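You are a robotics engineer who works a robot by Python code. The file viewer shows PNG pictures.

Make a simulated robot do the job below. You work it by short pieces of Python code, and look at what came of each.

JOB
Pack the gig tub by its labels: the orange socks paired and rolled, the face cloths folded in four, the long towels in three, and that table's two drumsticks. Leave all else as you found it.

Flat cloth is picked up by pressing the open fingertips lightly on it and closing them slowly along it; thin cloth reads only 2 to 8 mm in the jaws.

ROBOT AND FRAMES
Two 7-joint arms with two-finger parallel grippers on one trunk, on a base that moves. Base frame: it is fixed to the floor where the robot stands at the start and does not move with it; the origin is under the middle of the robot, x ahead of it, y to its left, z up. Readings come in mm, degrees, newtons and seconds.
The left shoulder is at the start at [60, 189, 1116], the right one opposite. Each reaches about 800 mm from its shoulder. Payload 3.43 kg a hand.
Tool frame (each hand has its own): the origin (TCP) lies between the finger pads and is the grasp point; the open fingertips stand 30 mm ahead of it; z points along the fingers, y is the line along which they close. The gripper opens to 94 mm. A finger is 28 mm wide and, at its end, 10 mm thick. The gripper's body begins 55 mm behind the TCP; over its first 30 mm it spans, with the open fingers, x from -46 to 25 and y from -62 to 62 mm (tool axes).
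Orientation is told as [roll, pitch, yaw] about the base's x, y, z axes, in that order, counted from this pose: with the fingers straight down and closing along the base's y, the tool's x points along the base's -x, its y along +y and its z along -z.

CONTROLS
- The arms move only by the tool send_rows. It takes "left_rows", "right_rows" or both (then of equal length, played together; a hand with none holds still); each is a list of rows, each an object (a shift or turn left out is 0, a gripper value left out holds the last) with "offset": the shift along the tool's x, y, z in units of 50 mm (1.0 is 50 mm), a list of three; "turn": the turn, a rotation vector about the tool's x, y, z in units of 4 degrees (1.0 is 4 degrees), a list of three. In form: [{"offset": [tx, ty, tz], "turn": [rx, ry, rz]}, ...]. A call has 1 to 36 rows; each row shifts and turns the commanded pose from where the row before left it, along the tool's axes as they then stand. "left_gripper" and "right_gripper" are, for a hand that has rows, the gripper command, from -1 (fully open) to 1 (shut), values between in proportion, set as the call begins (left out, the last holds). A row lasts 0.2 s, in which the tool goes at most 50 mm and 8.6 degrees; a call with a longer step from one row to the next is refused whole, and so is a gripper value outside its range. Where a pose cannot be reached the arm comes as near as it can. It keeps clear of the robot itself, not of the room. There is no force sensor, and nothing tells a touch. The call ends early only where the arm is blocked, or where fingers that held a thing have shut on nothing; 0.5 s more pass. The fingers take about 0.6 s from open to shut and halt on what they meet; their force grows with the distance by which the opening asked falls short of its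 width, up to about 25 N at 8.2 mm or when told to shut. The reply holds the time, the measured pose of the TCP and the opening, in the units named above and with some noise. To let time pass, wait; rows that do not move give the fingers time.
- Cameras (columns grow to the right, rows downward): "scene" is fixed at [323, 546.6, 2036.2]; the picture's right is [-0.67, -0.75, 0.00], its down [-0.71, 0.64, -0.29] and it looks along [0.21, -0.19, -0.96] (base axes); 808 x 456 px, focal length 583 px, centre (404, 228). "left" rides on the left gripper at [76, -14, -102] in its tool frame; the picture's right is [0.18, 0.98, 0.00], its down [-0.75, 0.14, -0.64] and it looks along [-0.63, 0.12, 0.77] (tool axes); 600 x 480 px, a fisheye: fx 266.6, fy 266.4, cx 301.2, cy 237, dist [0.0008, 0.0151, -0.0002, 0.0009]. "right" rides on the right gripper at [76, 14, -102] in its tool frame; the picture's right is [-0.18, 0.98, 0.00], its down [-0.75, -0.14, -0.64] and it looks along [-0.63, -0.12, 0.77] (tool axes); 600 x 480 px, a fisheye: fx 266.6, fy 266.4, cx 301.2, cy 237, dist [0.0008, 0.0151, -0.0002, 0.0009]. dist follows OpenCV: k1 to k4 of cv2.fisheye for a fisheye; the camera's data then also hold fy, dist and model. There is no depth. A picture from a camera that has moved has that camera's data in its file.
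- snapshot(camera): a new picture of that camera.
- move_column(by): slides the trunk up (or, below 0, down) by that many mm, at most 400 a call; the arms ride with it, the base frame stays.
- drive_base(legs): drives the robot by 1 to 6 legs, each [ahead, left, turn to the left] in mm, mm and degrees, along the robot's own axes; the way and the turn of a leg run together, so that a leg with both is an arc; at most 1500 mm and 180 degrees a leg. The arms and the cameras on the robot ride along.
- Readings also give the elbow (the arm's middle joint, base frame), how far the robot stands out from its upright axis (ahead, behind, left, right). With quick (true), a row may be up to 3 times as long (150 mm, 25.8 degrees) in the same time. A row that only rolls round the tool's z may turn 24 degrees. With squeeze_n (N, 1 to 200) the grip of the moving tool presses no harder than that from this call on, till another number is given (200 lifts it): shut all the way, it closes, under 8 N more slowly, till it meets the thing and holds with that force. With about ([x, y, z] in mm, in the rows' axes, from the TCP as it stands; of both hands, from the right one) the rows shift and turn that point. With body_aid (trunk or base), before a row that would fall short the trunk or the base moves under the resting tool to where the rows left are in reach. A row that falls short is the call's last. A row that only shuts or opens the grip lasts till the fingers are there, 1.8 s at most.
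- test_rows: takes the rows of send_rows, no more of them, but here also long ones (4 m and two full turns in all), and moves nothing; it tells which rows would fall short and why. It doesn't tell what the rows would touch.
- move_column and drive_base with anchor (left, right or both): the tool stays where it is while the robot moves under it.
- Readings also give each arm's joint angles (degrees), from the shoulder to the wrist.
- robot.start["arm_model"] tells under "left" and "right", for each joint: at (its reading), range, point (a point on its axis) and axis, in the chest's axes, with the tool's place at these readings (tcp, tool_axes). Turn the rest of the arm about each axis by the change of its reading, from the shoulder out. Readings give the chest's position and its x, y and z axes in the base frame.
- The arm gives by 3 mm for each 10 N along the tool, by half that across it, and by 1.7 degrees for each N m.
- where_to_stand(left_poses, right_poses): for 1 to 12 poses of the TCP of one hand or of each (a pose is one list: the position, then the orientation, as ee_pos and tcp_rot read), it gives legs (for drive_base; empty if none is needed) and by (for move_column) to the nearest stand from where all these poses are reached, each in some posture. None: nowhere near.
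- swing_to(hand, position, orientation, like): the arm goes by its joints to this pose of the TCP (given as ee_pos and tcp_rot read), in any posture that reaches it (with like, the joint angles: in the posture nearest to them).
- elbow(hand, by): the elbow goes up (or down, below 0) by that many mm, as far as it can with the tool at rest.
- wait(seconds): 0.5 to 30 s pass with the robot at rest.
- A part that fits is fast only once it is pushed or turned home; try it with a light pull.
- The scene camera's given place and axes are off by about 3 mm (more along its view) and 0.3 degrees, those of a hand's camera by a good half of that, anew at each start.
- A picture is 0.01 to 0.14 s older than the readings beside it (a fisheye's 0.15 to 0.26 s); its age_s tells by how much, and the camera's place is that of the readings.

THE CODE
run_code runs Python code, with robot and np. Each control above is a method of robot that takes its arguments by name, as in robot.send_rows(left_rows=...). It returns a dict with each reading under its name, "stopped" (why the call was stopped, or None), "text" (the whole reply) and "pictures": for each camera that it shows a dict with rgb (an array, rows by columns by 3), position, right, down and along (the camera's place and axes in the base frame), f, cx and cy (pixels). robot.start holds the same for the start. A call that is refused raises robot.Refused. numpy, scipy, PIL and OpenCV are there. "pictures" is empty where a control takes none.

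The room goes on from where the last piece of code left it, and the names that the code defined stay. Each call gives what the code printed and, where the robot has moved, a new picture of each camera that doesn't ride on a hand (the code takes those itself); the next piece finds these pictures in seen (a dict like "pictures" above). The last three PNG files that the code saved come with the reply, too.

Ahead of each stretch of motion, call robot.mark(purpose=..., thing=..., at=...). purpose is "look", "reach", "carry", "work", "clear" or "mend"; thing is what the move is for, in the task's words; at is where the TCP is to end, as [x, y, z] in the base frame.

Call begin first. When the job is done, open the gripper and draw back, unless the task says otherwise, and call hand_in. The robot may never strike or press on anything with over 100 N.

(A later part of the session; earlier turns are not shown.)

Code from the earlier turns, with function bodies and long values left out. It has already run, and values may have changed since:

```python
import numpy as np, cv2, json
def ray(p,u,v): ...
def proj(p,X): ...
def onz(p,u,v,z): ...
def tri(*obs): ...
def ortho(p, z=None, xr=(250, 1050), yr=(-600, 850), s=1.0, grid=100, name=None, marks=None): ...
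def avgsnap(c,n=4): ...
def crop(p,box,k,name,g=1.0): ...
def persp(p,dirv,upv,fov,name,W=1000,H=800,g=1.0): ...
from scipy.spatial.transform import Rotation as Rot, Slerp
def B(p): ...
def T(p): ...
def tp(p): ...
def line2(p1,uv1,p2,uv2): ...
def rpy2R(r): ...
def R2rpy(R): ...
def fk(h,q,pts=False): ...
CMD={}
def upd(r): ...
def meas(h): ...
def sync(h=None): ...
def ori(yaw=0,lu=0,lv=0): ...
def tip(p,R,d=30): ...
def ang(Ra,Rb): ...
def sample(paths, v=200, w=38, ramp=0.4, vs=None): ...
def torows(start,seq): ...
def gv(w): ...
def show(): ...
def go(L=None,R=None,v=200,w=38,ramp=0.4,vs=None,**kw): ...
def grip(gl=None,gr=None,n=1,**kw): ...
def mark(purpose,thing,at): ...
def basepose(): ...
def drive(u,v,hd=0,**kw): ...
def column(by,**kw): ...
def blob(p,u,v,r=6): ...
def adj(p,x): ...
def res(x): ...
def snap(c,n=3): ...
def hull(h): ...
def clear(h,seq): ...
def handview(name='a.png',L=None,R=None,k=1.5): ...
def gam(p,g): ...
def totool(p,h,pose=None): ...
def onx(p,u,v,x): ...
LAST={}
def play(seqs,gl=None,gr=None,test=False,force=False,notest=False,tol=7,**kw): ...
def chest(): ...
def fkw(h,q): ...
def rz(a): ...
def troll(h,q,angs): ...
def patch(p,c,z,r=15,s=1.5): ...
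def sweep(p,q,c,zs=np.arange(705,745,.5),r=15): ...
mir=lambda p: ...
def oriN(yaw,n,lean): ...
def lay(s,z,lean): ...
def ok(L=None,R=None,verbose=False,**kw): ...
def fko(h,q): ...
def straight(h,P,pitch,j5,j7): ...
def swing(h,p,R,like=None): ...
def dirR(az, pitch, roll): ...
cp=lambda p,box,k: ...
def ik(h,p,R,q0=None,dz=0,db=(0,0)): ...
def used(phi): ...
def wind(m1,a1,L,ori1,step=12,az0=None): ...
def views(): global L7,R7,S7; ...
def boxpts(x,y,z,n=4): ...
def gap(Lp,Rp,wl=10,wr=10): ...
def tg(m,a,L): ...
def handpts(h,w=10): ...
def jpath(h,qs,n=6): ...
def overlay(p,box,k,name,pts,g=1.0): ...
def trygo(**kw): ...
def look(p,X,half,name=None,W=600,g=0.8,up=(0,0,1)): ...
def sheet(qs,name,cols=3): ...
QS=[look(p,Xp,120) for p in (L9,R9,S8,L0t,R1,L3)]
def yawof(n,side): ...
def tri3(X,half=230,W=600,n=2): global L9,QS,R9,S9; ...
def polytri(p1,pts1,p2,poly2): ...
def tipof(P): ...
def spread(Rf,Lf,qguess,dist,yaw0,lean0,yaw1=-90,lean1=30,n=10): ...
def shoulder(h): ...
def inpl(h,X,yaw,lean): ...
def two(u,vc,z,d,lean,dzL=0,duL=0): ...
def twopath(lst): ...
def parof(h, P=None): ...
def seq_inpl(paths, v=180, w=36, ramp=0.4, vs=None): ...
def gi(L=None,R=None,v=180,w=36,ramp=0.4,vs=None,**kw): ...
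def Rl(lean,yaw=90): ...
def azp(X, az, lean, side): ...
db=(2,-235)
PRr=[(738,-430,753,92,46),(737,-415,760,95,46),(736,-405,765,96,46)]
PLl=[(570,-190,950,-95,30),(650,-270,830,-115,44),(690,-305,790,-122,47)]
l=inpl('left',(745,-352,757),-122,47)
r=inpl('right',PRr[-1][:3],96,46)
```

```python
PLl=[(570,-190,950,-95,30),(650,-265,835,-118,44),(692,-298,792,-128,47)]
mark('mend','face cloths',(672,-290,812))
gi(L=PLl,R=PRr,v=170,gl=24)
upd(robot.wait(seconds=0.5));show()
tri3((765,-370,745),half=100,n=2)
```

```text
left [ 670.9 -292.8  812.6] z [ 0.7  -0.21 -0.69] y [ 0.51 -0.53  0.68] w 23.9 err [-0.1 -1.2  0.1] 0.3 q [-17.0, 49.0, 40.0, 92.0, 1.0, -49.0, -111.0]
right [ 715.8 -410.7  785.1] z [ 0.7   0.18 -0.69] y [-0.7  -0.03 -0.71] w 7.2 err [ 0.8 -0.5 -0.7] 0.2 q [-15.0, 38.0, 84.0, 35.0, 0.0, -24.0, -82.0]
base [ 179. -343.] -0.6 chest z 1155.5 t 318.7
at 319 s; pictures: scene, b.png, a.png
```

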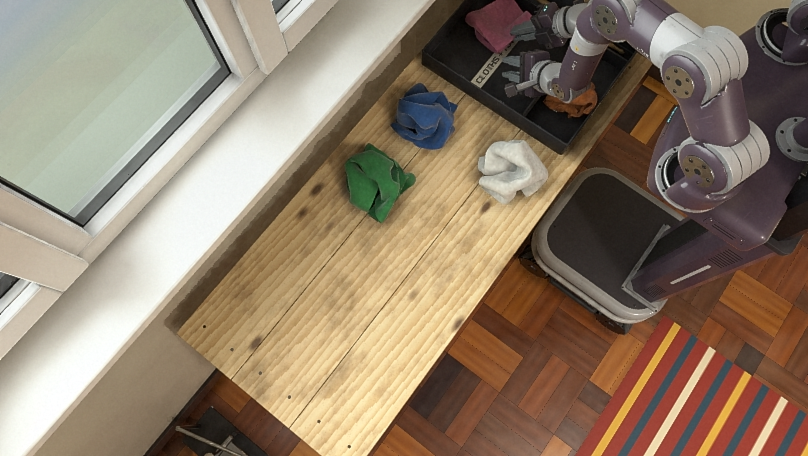

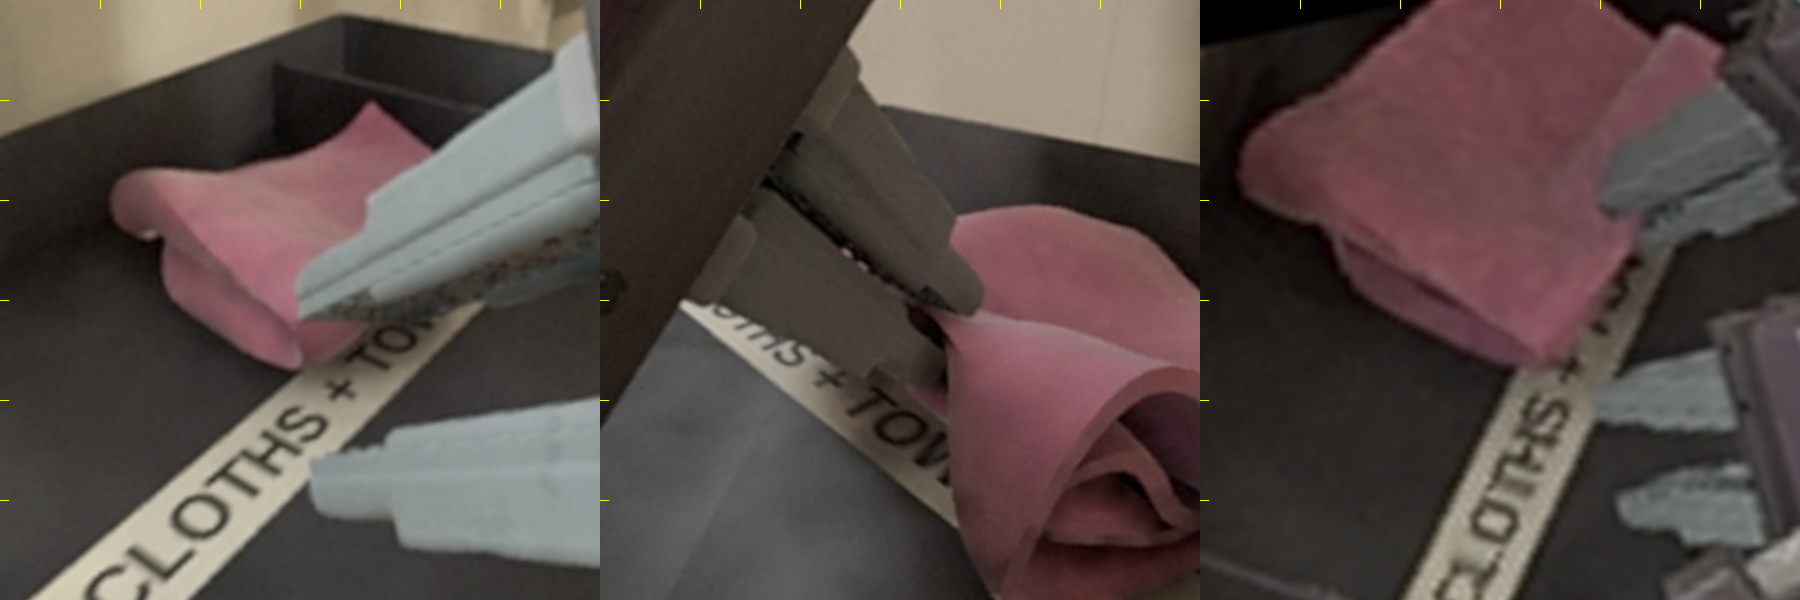

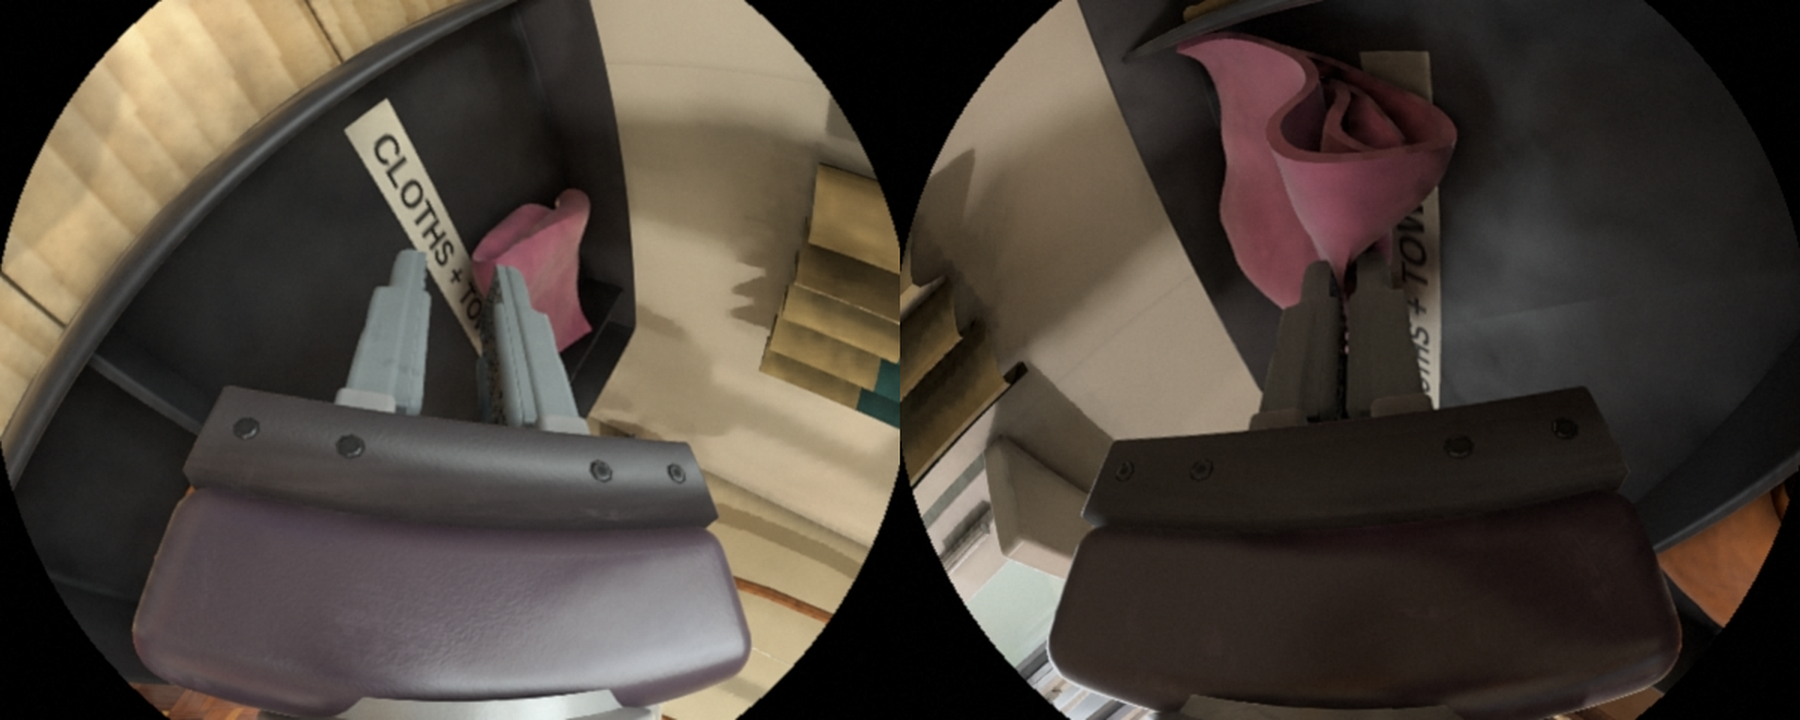

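```python
L9=snap('left',4);R9=snap('right',4);S9=snap('scene',4)
X=(830,-465,745)
Q2=[look(p,X,75,W=660,g=0.65) for p in (L9,R9,S9)];sheet(Q2,'c.png')
print(tri((QS[0],373,100),(R9,(1180-900)/1.5,48/1.5)))
print(tri((QS[0],298,362),(QS[2],340,358)))
look(L9,(800,-410,740),100,W=1000,g=0.65,name='b.png');
```

```text
(array([ 826.1, -504.6,  759.1]), [1.6, 1.6])
(array([ 746. , -350.5,  743. ]), [4.0, 4.0])
at 319 s; pictures: c.png, b.png
```

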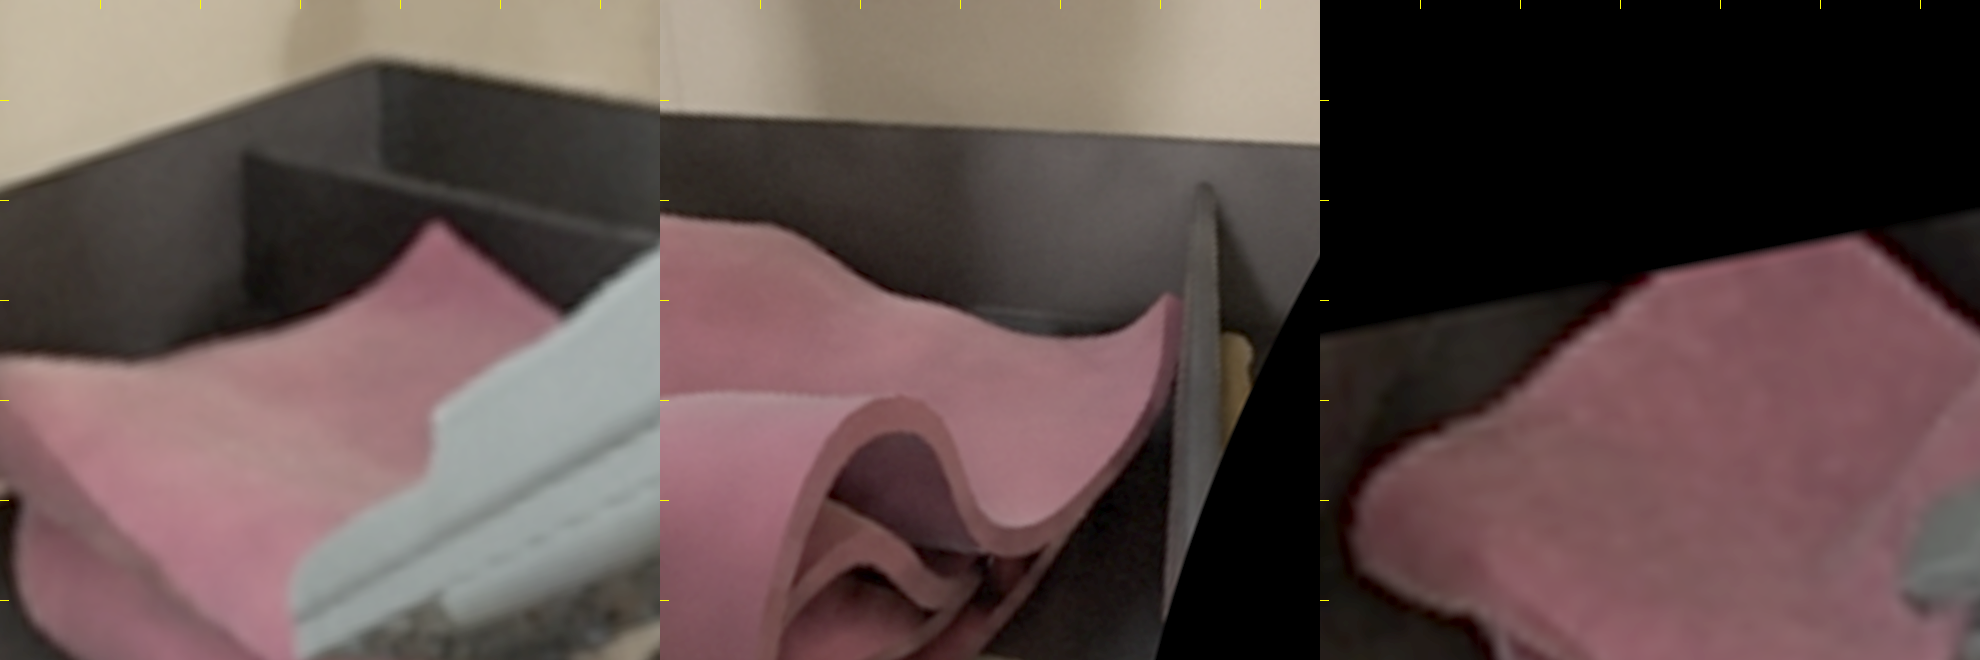

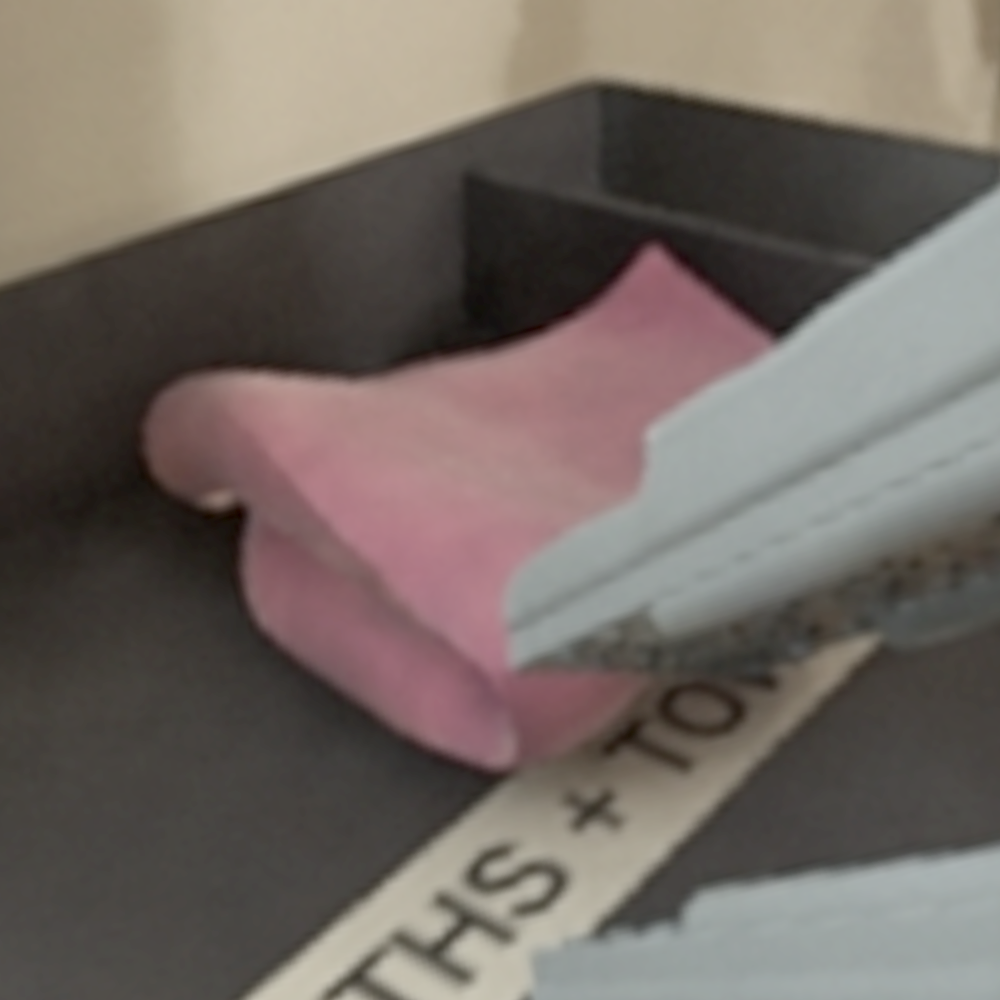

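```python
PRr=[(750,-408,815,94,42),(765,-412,885,92,38)]
PLl=[(695,-292,835,-128,46),(715,-290,895,-128,45)]
gi(L=PLl,R=PRr,v=100,test=True)
mark('mend','face cloths',(747,-416,908))
gi(L=PLl,R=PRr,v=100)
upd(robot.wait(seconds=1.5));show()
tri3((785,-385,840),half=110,n=1)
```

```text
gap 51
left rows 9 clear sill,table (151, 77)
right rows 9 clear sill,table (88, 60)
every row is in reach
left [ 694.6 -285.4  916.3] z [ 0.68 -0.19 -0.7 ] y [ 0.52 -0.55  0.65] w 23.9 err [ 0.1 -1.   0.1] 0.3 q [-16.0, 30.0, 40.0, 99.0, 1.0, -34.0, -113.0]
right [ 747.1 -417.1  908.3] z [ 0.6   0.14 -0.79] y [-0.79  0.01 -0.61] w 7.2 err [ 0.1 -1.  -0.3] 0.3 q [-13.0, 19.0, 74.0, 50.0, -0.0, -2.0, -79.0]
base [ 179. -343.] -0.6 chest z 1161.5 t 322.9
at 323 s; pictures: scene, b.png, a.png
```

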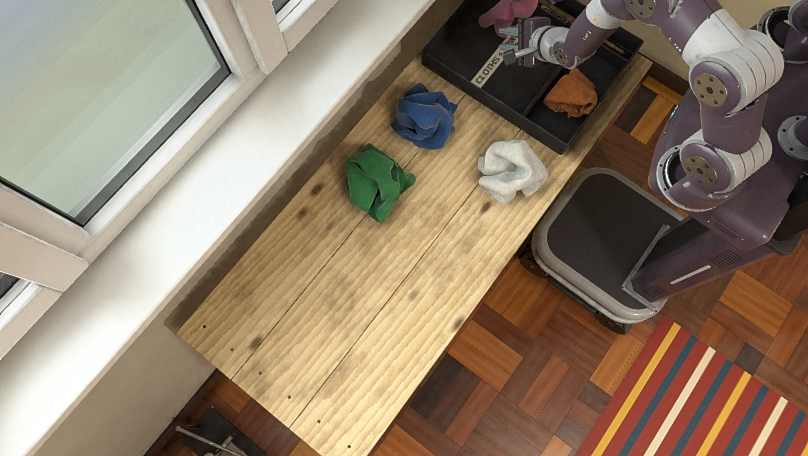

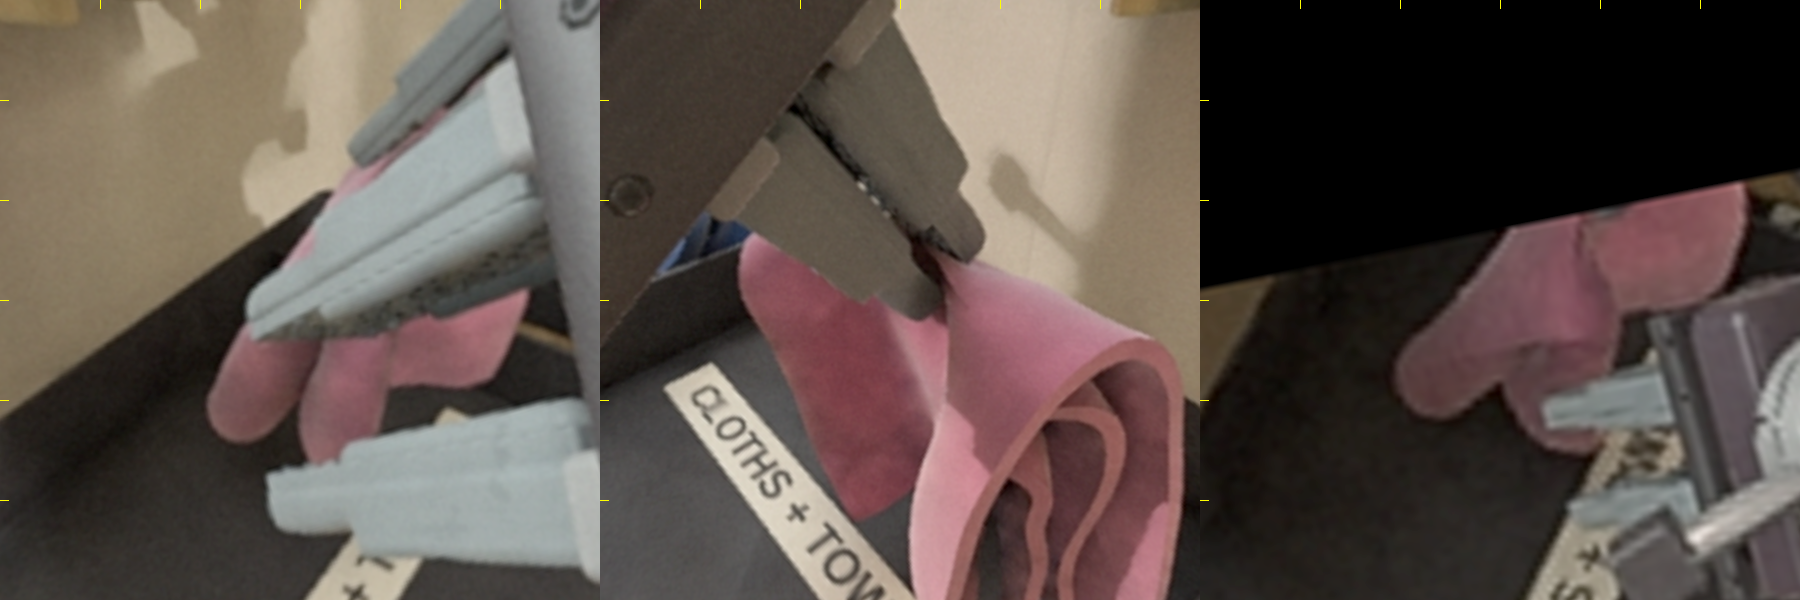

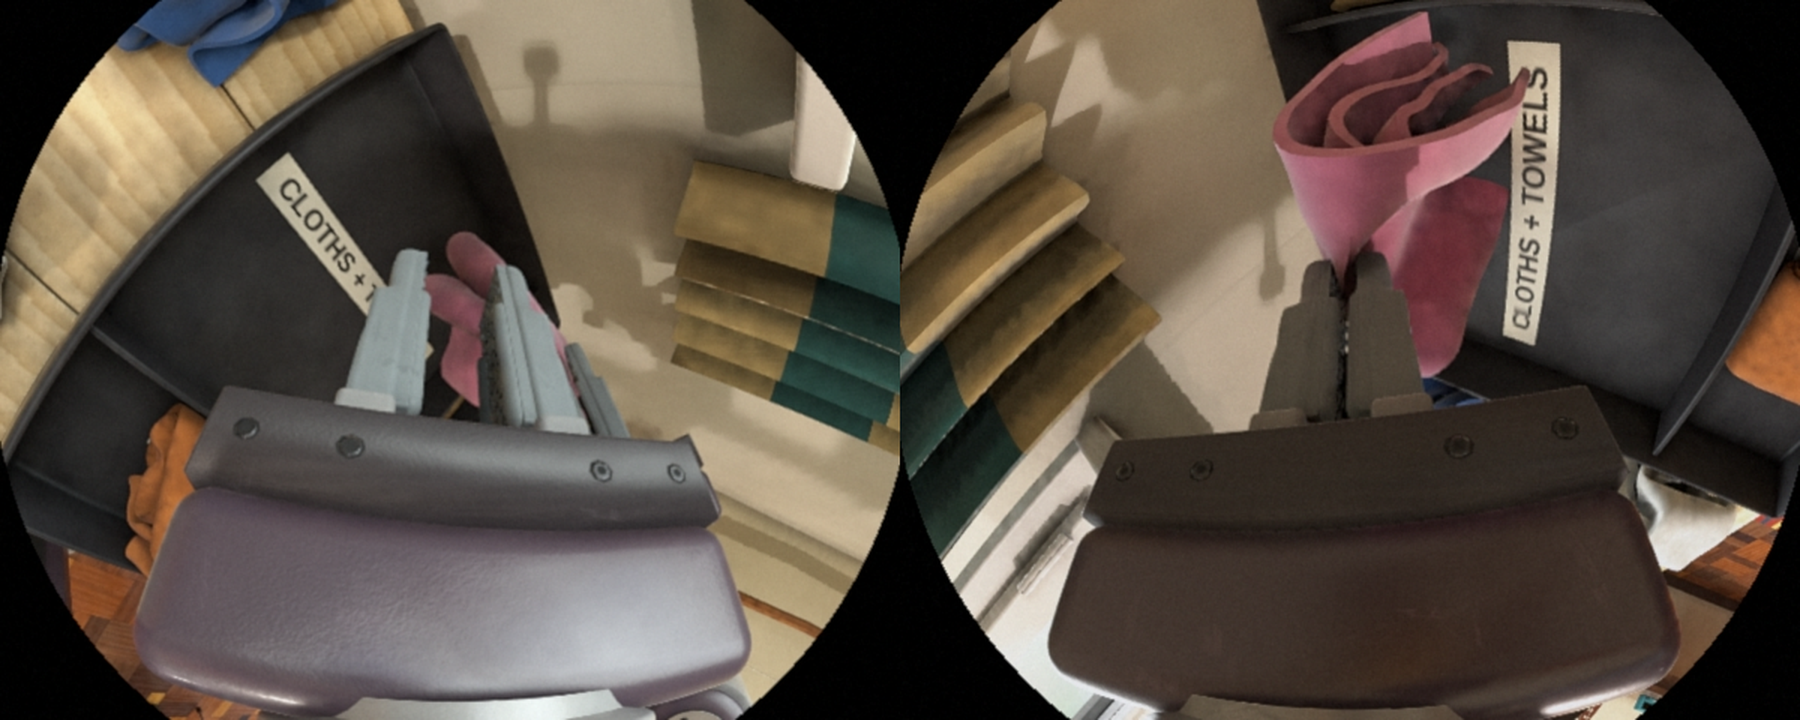

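```python
S9=snap('scene',8);R9=snap('right',3);L9=snap('left',3)
X=(765,-375,840)
Q2=[look(p,X,80,W=660,g=0.65) for p in (L9,R9,S9)];sheet(Q2,'c.png')
tr=tipof(meas('right'));tl=tipof(meas('left'))
print([proj(q,tr).round() for q in Q2],[proj(q,tl).round() for q in Q2])
```

```text
[array([411., 100.]), array([445., 252.]), array([389., 100.])] [array([324., 442.]), array([-33.,  38.]), array([394., 520.])]
at 323 s; pictures: c.png
```

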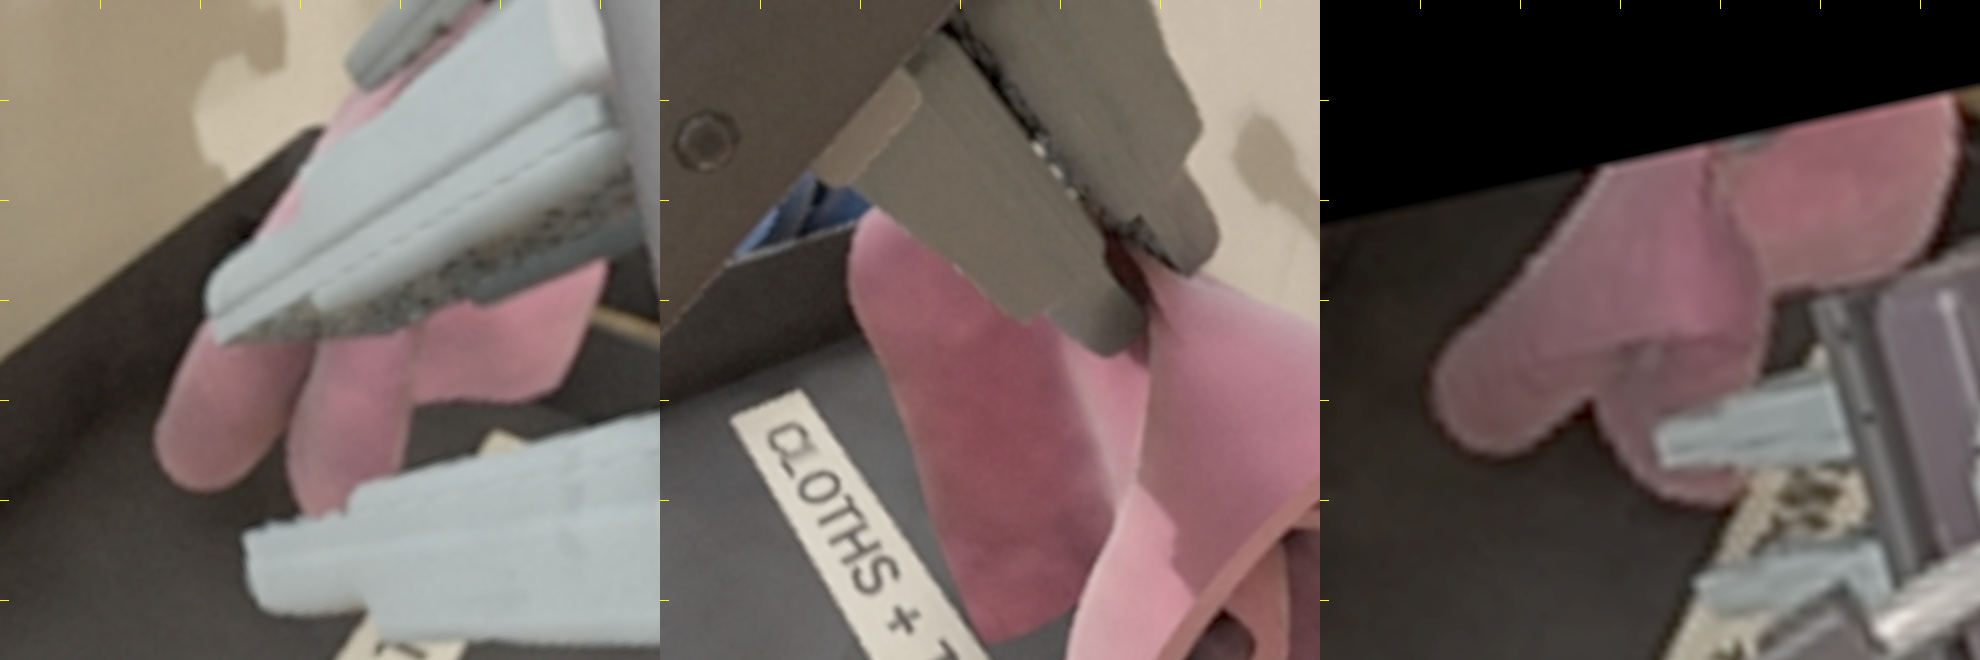

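```python
for a in ((410,338),(380,340),(340,345),(430,350)):
    print(a,tri((Q2[2],*a),(Q2[1],197,240)))
print('far lobe bottom',tri((Q2[2],175,450),(Q2[0],195,488)))
print('near lobe bottom',tri((Q2[2],385,500),(Q2[1],330,640)),tri((Q2[0],335,530),(Q2[1],330,640)))
print('crotch',tri((Q2[2],275,398),(Q2[0],290,425)))
print(tr,tl)
print('right finger in scene',tri((Q2[2],425,140),(Q2[1],460,330)))
```

```text
(410, 338) (array([ 739. , -360.7,  867.2]), [0.3, 0.3])
(380, 340) (array([ 743. , -357.5,  865.7]), [2.4, 2.4])
(340, 345) (array([ 748.3, -352.9,  863.4]), [5.9, 5.9])
(430, 350) (array([ 736.3, -360.7,  866.5]), [3.1, 3.1])
far lobe bottom (array([ 807.3, -371.3,  769.8]), [2.9, 2.9])
near lobe bottom (array([ 754.9, -396.5,  744.4]), [3.8, 3.8]) (array([ 763. , -393.4,  743.7]), [11.4, 11.4])
crotch (array([ 782.8, -382.6,  794.4]), [0.1, 0.1])
[ 765.20765588 -412.99031613  884.74772654] [ 715.1606756  -291.06365261  895.17503712]
right finger in scene (array([ 761. , -418.8,  869.8]), [4.1, 4.1])
at 323 s; pictures: none, as the robot has not moved
```

```python
def fromzy(z,y):
    z=np.array(z,float);z/=np.linalg.norm(z);y=np.array(y,float);y-=z*(y@z);y/=np.linalg.norm(y);return np.c_[np.cross(y,z),y,z]
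Rg=fromzy((0.36,-0.50,-0.79),(1,0,0));print(Rg.round(2))
Xg=np.array([759,-376,838.])
pre=tip(Xg-Rg[:,2]*62,Rg);fin=tip(Xg,Rg)
for P in (pre,fin): print(tipof(P).round(),*ik('left',*P),gap(P,CMD['right'],58,7))
go(L=[pre,fin],vs=[120,70],test=True);
```

```text
[[-0.    0.93  0.36]
 [ 0.84  0.19 -0.5 ]
 [-0.53  0.3  -0.79]]
[ 737. -345.  887.] [ -9.  53.   7.  97. -79. -26.  11.] 0.0 35
[ 759. -376.  838.] [-13.  64.   5.  86. -78. -24.  13.] 0.0 14
left rows 15 clear sill,table (78, 151)
every row is in reach
at 323 s; pictures: scene
```

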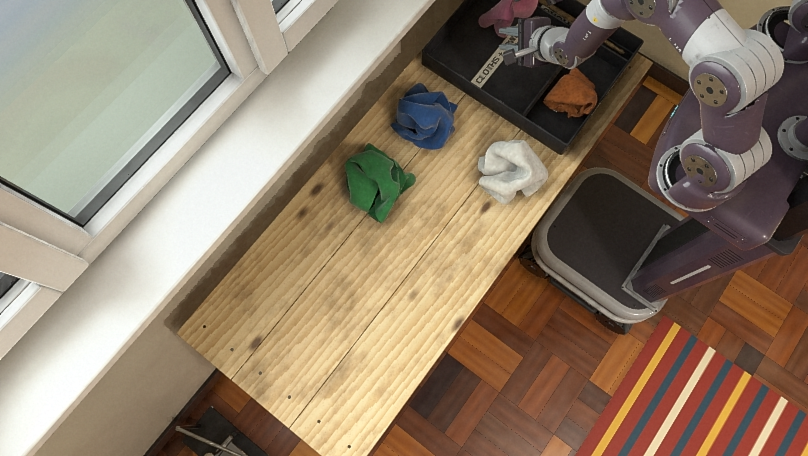

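```python
mark('mend','face cloths',fin[0])
go(L=[pre],v=120,gl=58)
upd(robot.wait(seconds=0.5));show()
L9=snap('left',2);R9=snap('right',2);S9=snap('scene',2)
Q2=[look(p,(760,-375,845),80,W=660,g=0.7) for p in (L9,R9,S9)];sheet(Q2,'c.png');handview('a.png',L9,R9)
print([proj(q,Xg).round() for q in Q2])
```

```text
left [ 725.6 -331.2  910.2] z [ 0.36 -0.5  -0.79] y [0.93 0.19 0.3 ] w 57.9 err [-0.4 -1.1 -0.3] 0.1 q [-10.0, 52.0, 8.0, 96.0, -78.0, -26.0, 9.0]
right [ 747.1 -416.9  908.3] z [ 0.6   0.13 -0.79] y [-0.79  0.01 -0.61] w 7.2 err [ 0.1 -0.8 -0.3] 0.4 q [-13.0, 21.0, 70.0, 54.0, 2.0, -4.0, -81.0]
base [ 179. -343.] -0.6 chest z 1162.4 t 326.6
[array([335., 354.]), array([329., 356.]), array([335., 346.])]
at 327 s; pictures: scene, c.png, a.png
```

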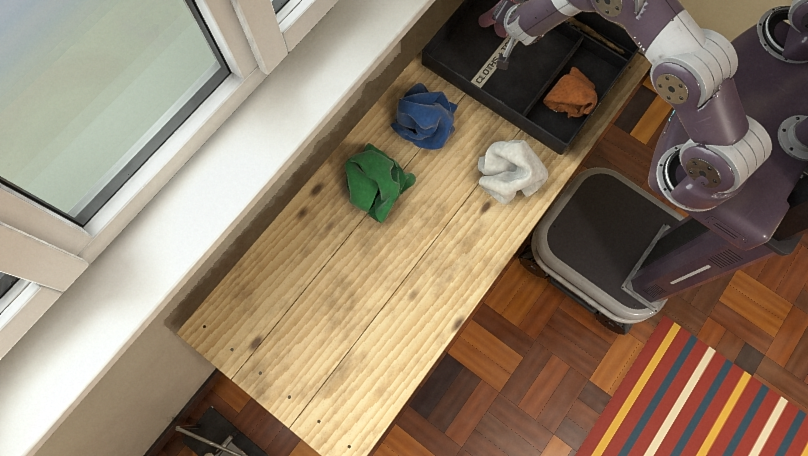

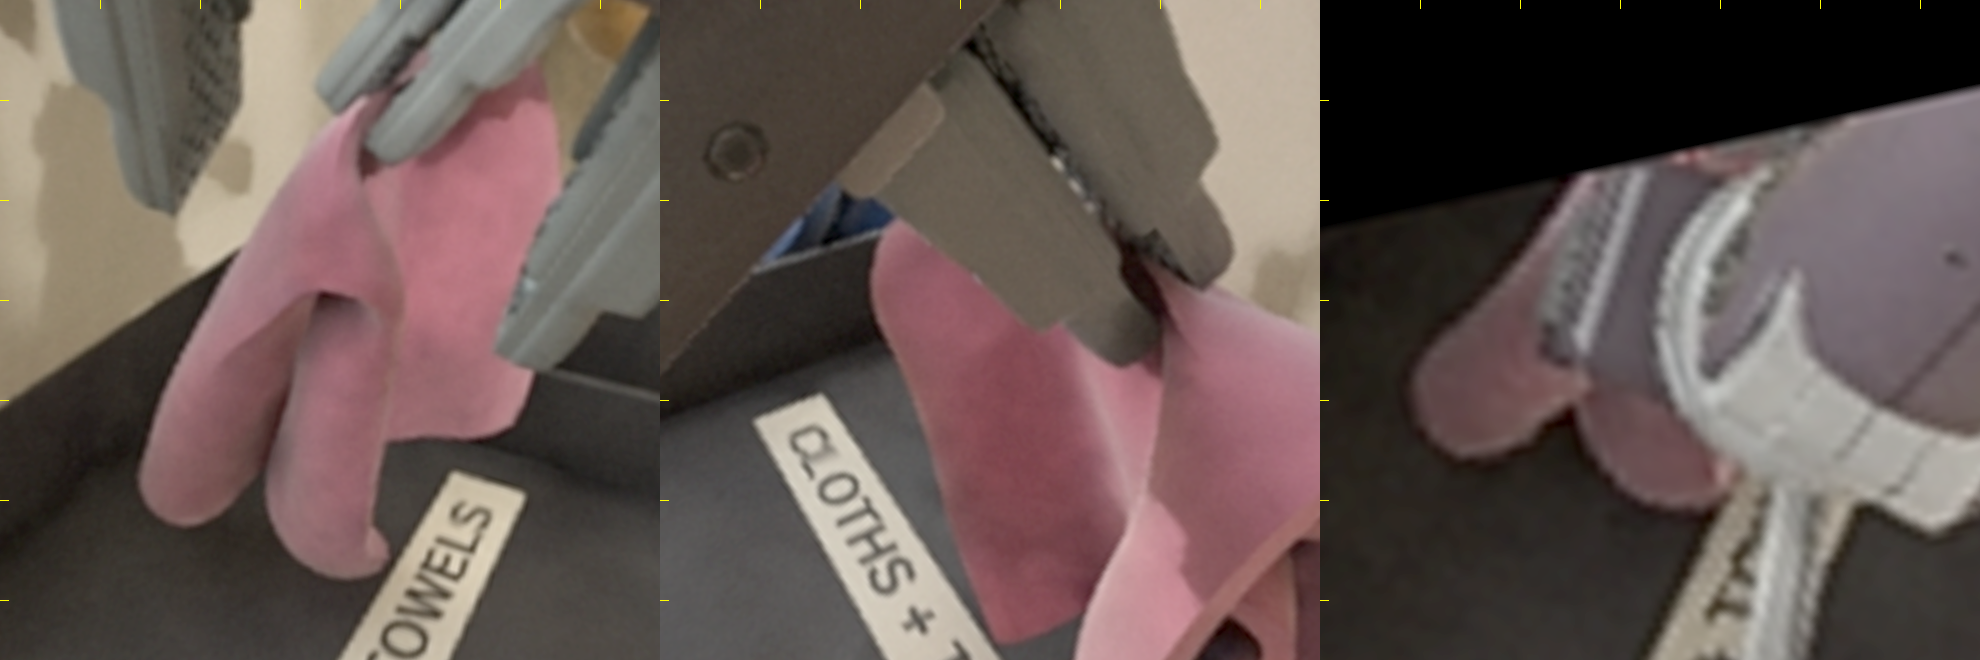

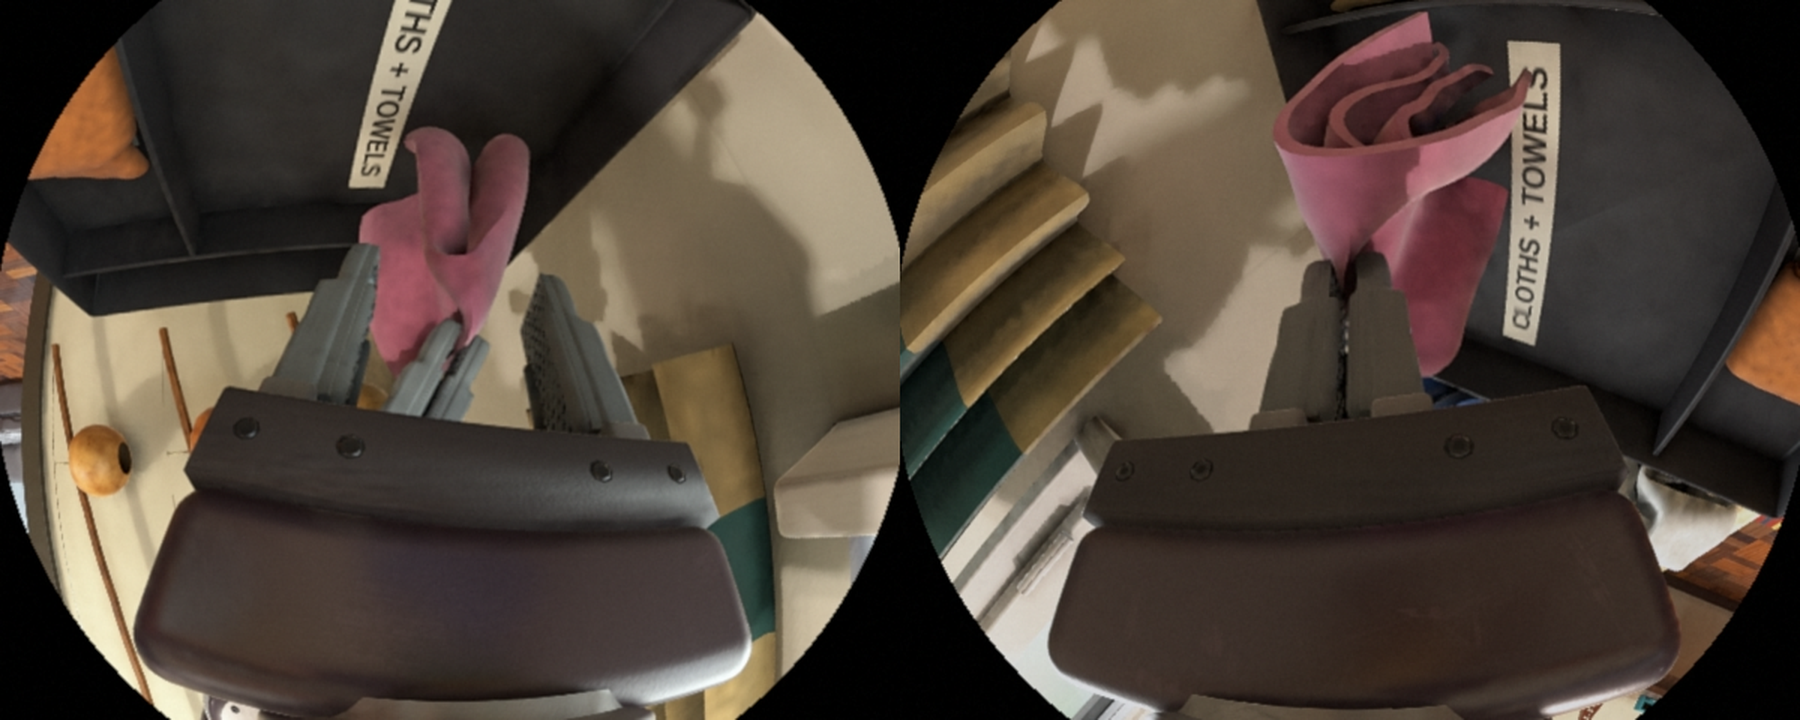

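```python
o,d=ray(Q2[0],330,292)
for s in (195,205,215): print(o+d*s)
print(tri((Q2[0],397,285),(Q2[1],215,262)))
Xg=np.array([756,-372.5,848.]);fin=tip(Xg,Rg)
go(L=[fin],v=70)
L9=snap('left',1);R9=snap('right',1)
Q2=[look(p,(760,-375,845),80,W=660,g=0.7) for p in (L9,R9)]
grip(gl=0,squeeze_n=25);upd(robot.wait(seconds=0.5));show()
L9=snap('left',2);R9=snap('right',2)
Q2+=[look(p,(760,-375,845),80,W=660,g=0.7) for p in (L9,R9)];sheet(Q2,'c.png',2)
```

```text
[ 758.05385488 -371.32783243  857.49919027]
[ 762.21546403 -379.18034352  852.91453336]
[ 766.37707317 -387.0328546   848.32987645]
(array([ 737.5, -363.6,  867. ]), [0.8, 0.8])
left [ 745.8 -358.5  872.1] z [ 0.36 -0.5  -0.79] y [0.93 0.19 0.3 ] w 10.3 err [ 0.6 -1.   0.4] 0.2 q [-13.0, 61.0, 7.0, 87.0, -78.0, -24.0, 13.0]
right [ 746.5 -416.7  908.3] z [ 0.6   0.13 -0.79] y [-0.8   0.01 -0.61] w 7.3 err [-0.4 -0.6 -0.3] 0.2 q [-13.0, 21.0, 70.0, 54.0, 1.0, -4.0, -81.0]
base [ 179. -343.] -0.6 chest z 1162.4 t 330.3
at 330 s; pictures: scene, c.png
```

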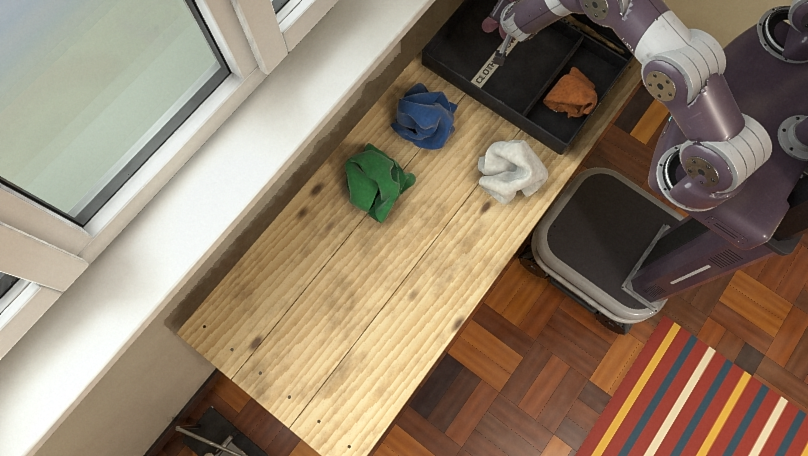

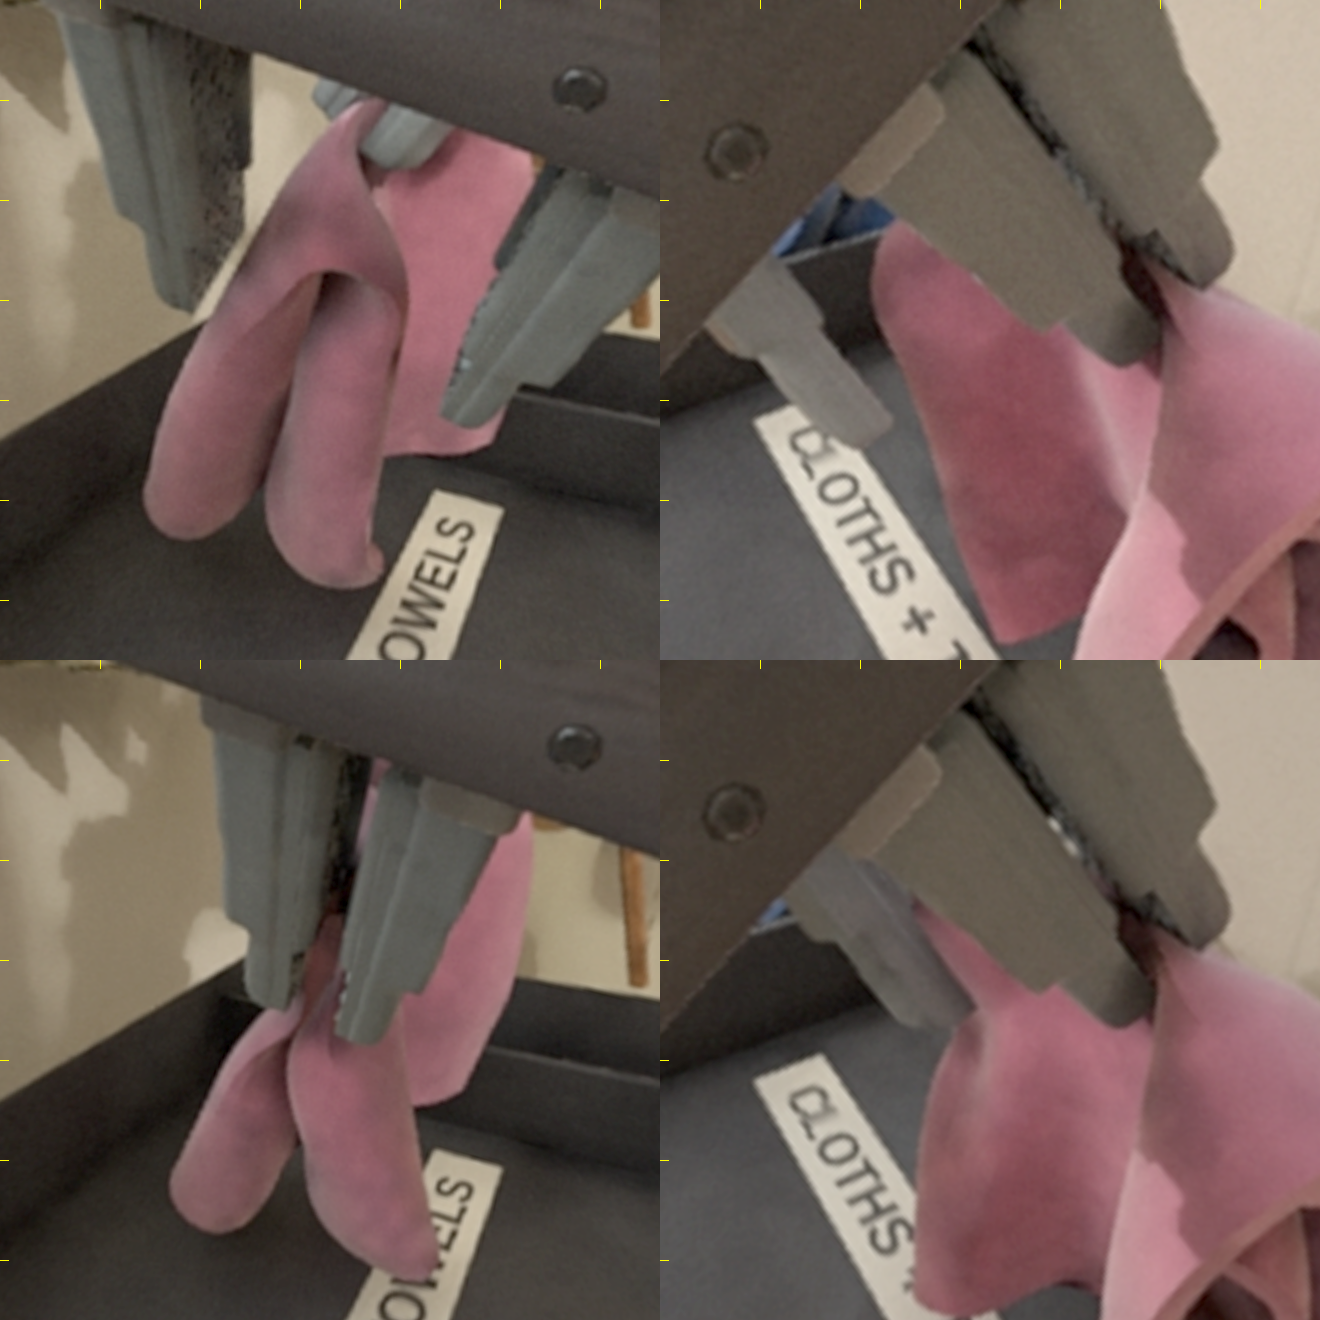

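```python
RL2=fromzy((0.55,-0.30,-0.78),(1,0,0));RR2=fromzy((0.60,0.22,-0.77),(-1,0,0))
def mid(Ra,Rb,t): return Slerp([0,1],Rot.from_matrix([Ra,Rb]))(t).as_matrix()
PLs=[tip((761,-358,866),mid(Rg,RL2,0.35)),tip((765,-340,882),RL2)]
PRs=[tip((765,-424,885),mid(CMD['right'][1],RR2,0.6)),tip((765,-440,884),RR2)]
for a,b in zip(PLs,PRs): print(*ik('left',*a),*ik('right',*b),gap(a,b,11,9),np.linalg.norm(tipof(a)-tipof(b)).round())
sq=sample({'left':PLs,'right':PRs},v=30,w=15);print([gap(a,b,11,9) for a,b in zip(sq['left'],sq['right'])])
go(L=PLs,R=PRs,v=30,w=15,test=True)
mark('mend','face cloths',PRs[-1][0])
grip(gr=0,squeeze_n=2);upd(robot.wait(seconds=0.5));show();print(LAST['r']['text'][:300])
handview('a.png')
```

```text
[-13.  55.  11.  89. -68. -20.   2.] 0.0 [-10.  29.  52.  71. -26. -11. -51.] 0.0 27 69.0
[-15.  36.  43.  73. -41. -12. -25.] 0.0 [ -7.  31.  48.  76. -35. -16. -41.] 0.0 48 100.0
[13, 16, 19, 22, 27, 32, 36, 42, 46, 48]
left rows 10 clear sill,table (74, 162)
right rows 10 clear sill,table (88, 185)
every row is in reach
left [ 745.8 -358.5  872. ] z [ 0.36 -0.5  -0.79] y [0.93 0.19 0.3 ] w 10.3 err [ 0.6 -1.   0.3] 0.2 q [-13.0, 61.0, 7.0, 87.0, -78.0, -24.0, 13.0]
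right [ 746.6 -416.6  908.4] z [ 0.6   0.13 -0.79] y [-0.8   0.01 -0.61] w 7.3 err [-0.4 -0.5 -0.2] 0.2 q [-13.0, 21.0, 70.0, 54.0, 1.0, -4.0, -81.0]
base [ 179. -343.] -0.6 chest z 1162.4 t 331.2
time: 330.7
left_ee_pos: [799.8, -212.4, 872.0]
left_tcp_rot: [20.8, -32.3, -79.1]
left_grip_width: 10.3
left_joint angles: [-12.6, 61.4, 6.7, 87.1, -77.8, -24.4, 12.6]
left_elbow: [560.9, -120.0, 1266.2]
right_ee_pos: [811.4, -269.3, 908.3]
right_tcp_rot: [-37.6, -6.4, 105.2]
right_grip_width: 7.3
at 331 s; pictures: scene, a.png
```

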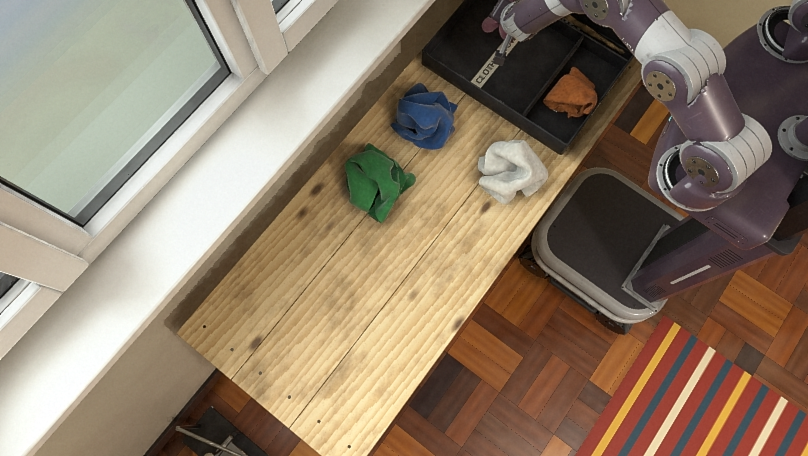

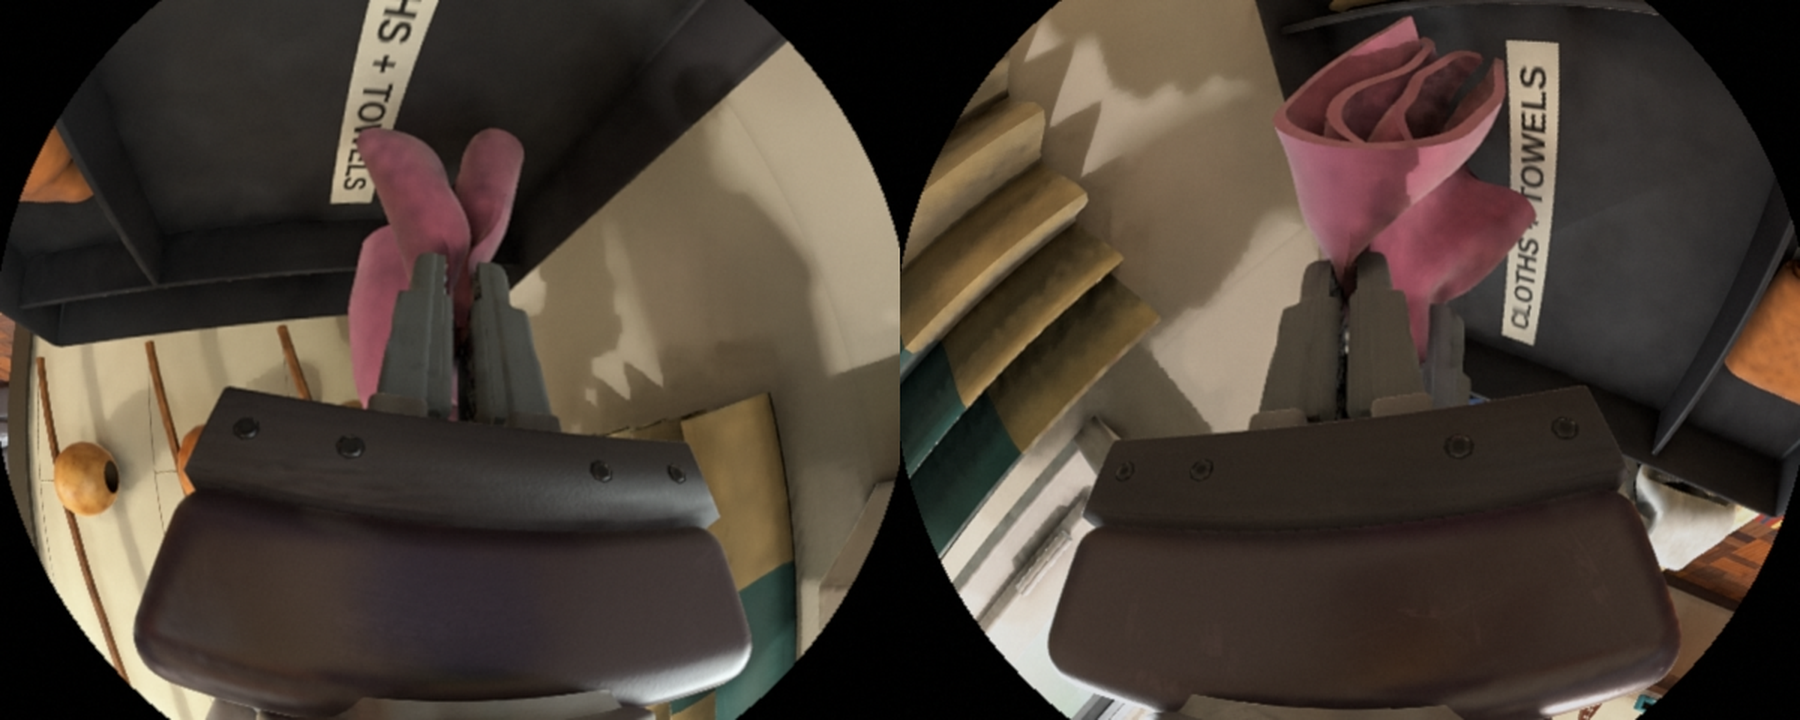

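```python
trygo(L=PLs[:1],R=PRs[:1],v=25,w=15)
upd(robot.wait(seconds=0.5));show()
L9=snap('left',2);R9=snap('right',2)
Q2=[look(p,(765,-400,835),100,W=800,g=0.7) for p in (L9,R9)];sheet(Q2,'c.png',2)
```

```text
left [ 749.3 -350.4  889.6] z [ 0.43 -0.44 -0.79] y [0.9  0.2  0.38] w 10.0 err [ 1.2 -5.4 -0.2] 0.3 q [-14.0, 55.0, 11.0, 89.0, -66.0, -20.0, 0.0]
right [ 746.3 -425.4  908.5] z [ 0.6   0.2  -0.78] y [-0.8   0.1  -0.59] w 7.2 err [-0.7  4.2  0.1] 1.1 q [-10.0, 28.0, 54.0, 71.0, -28.0, -12.0, -49.0]
base [ 179. -343.] -0.6 chest z 1162.4 t 333.9
at 334 s; pictures: scene, c.png
```

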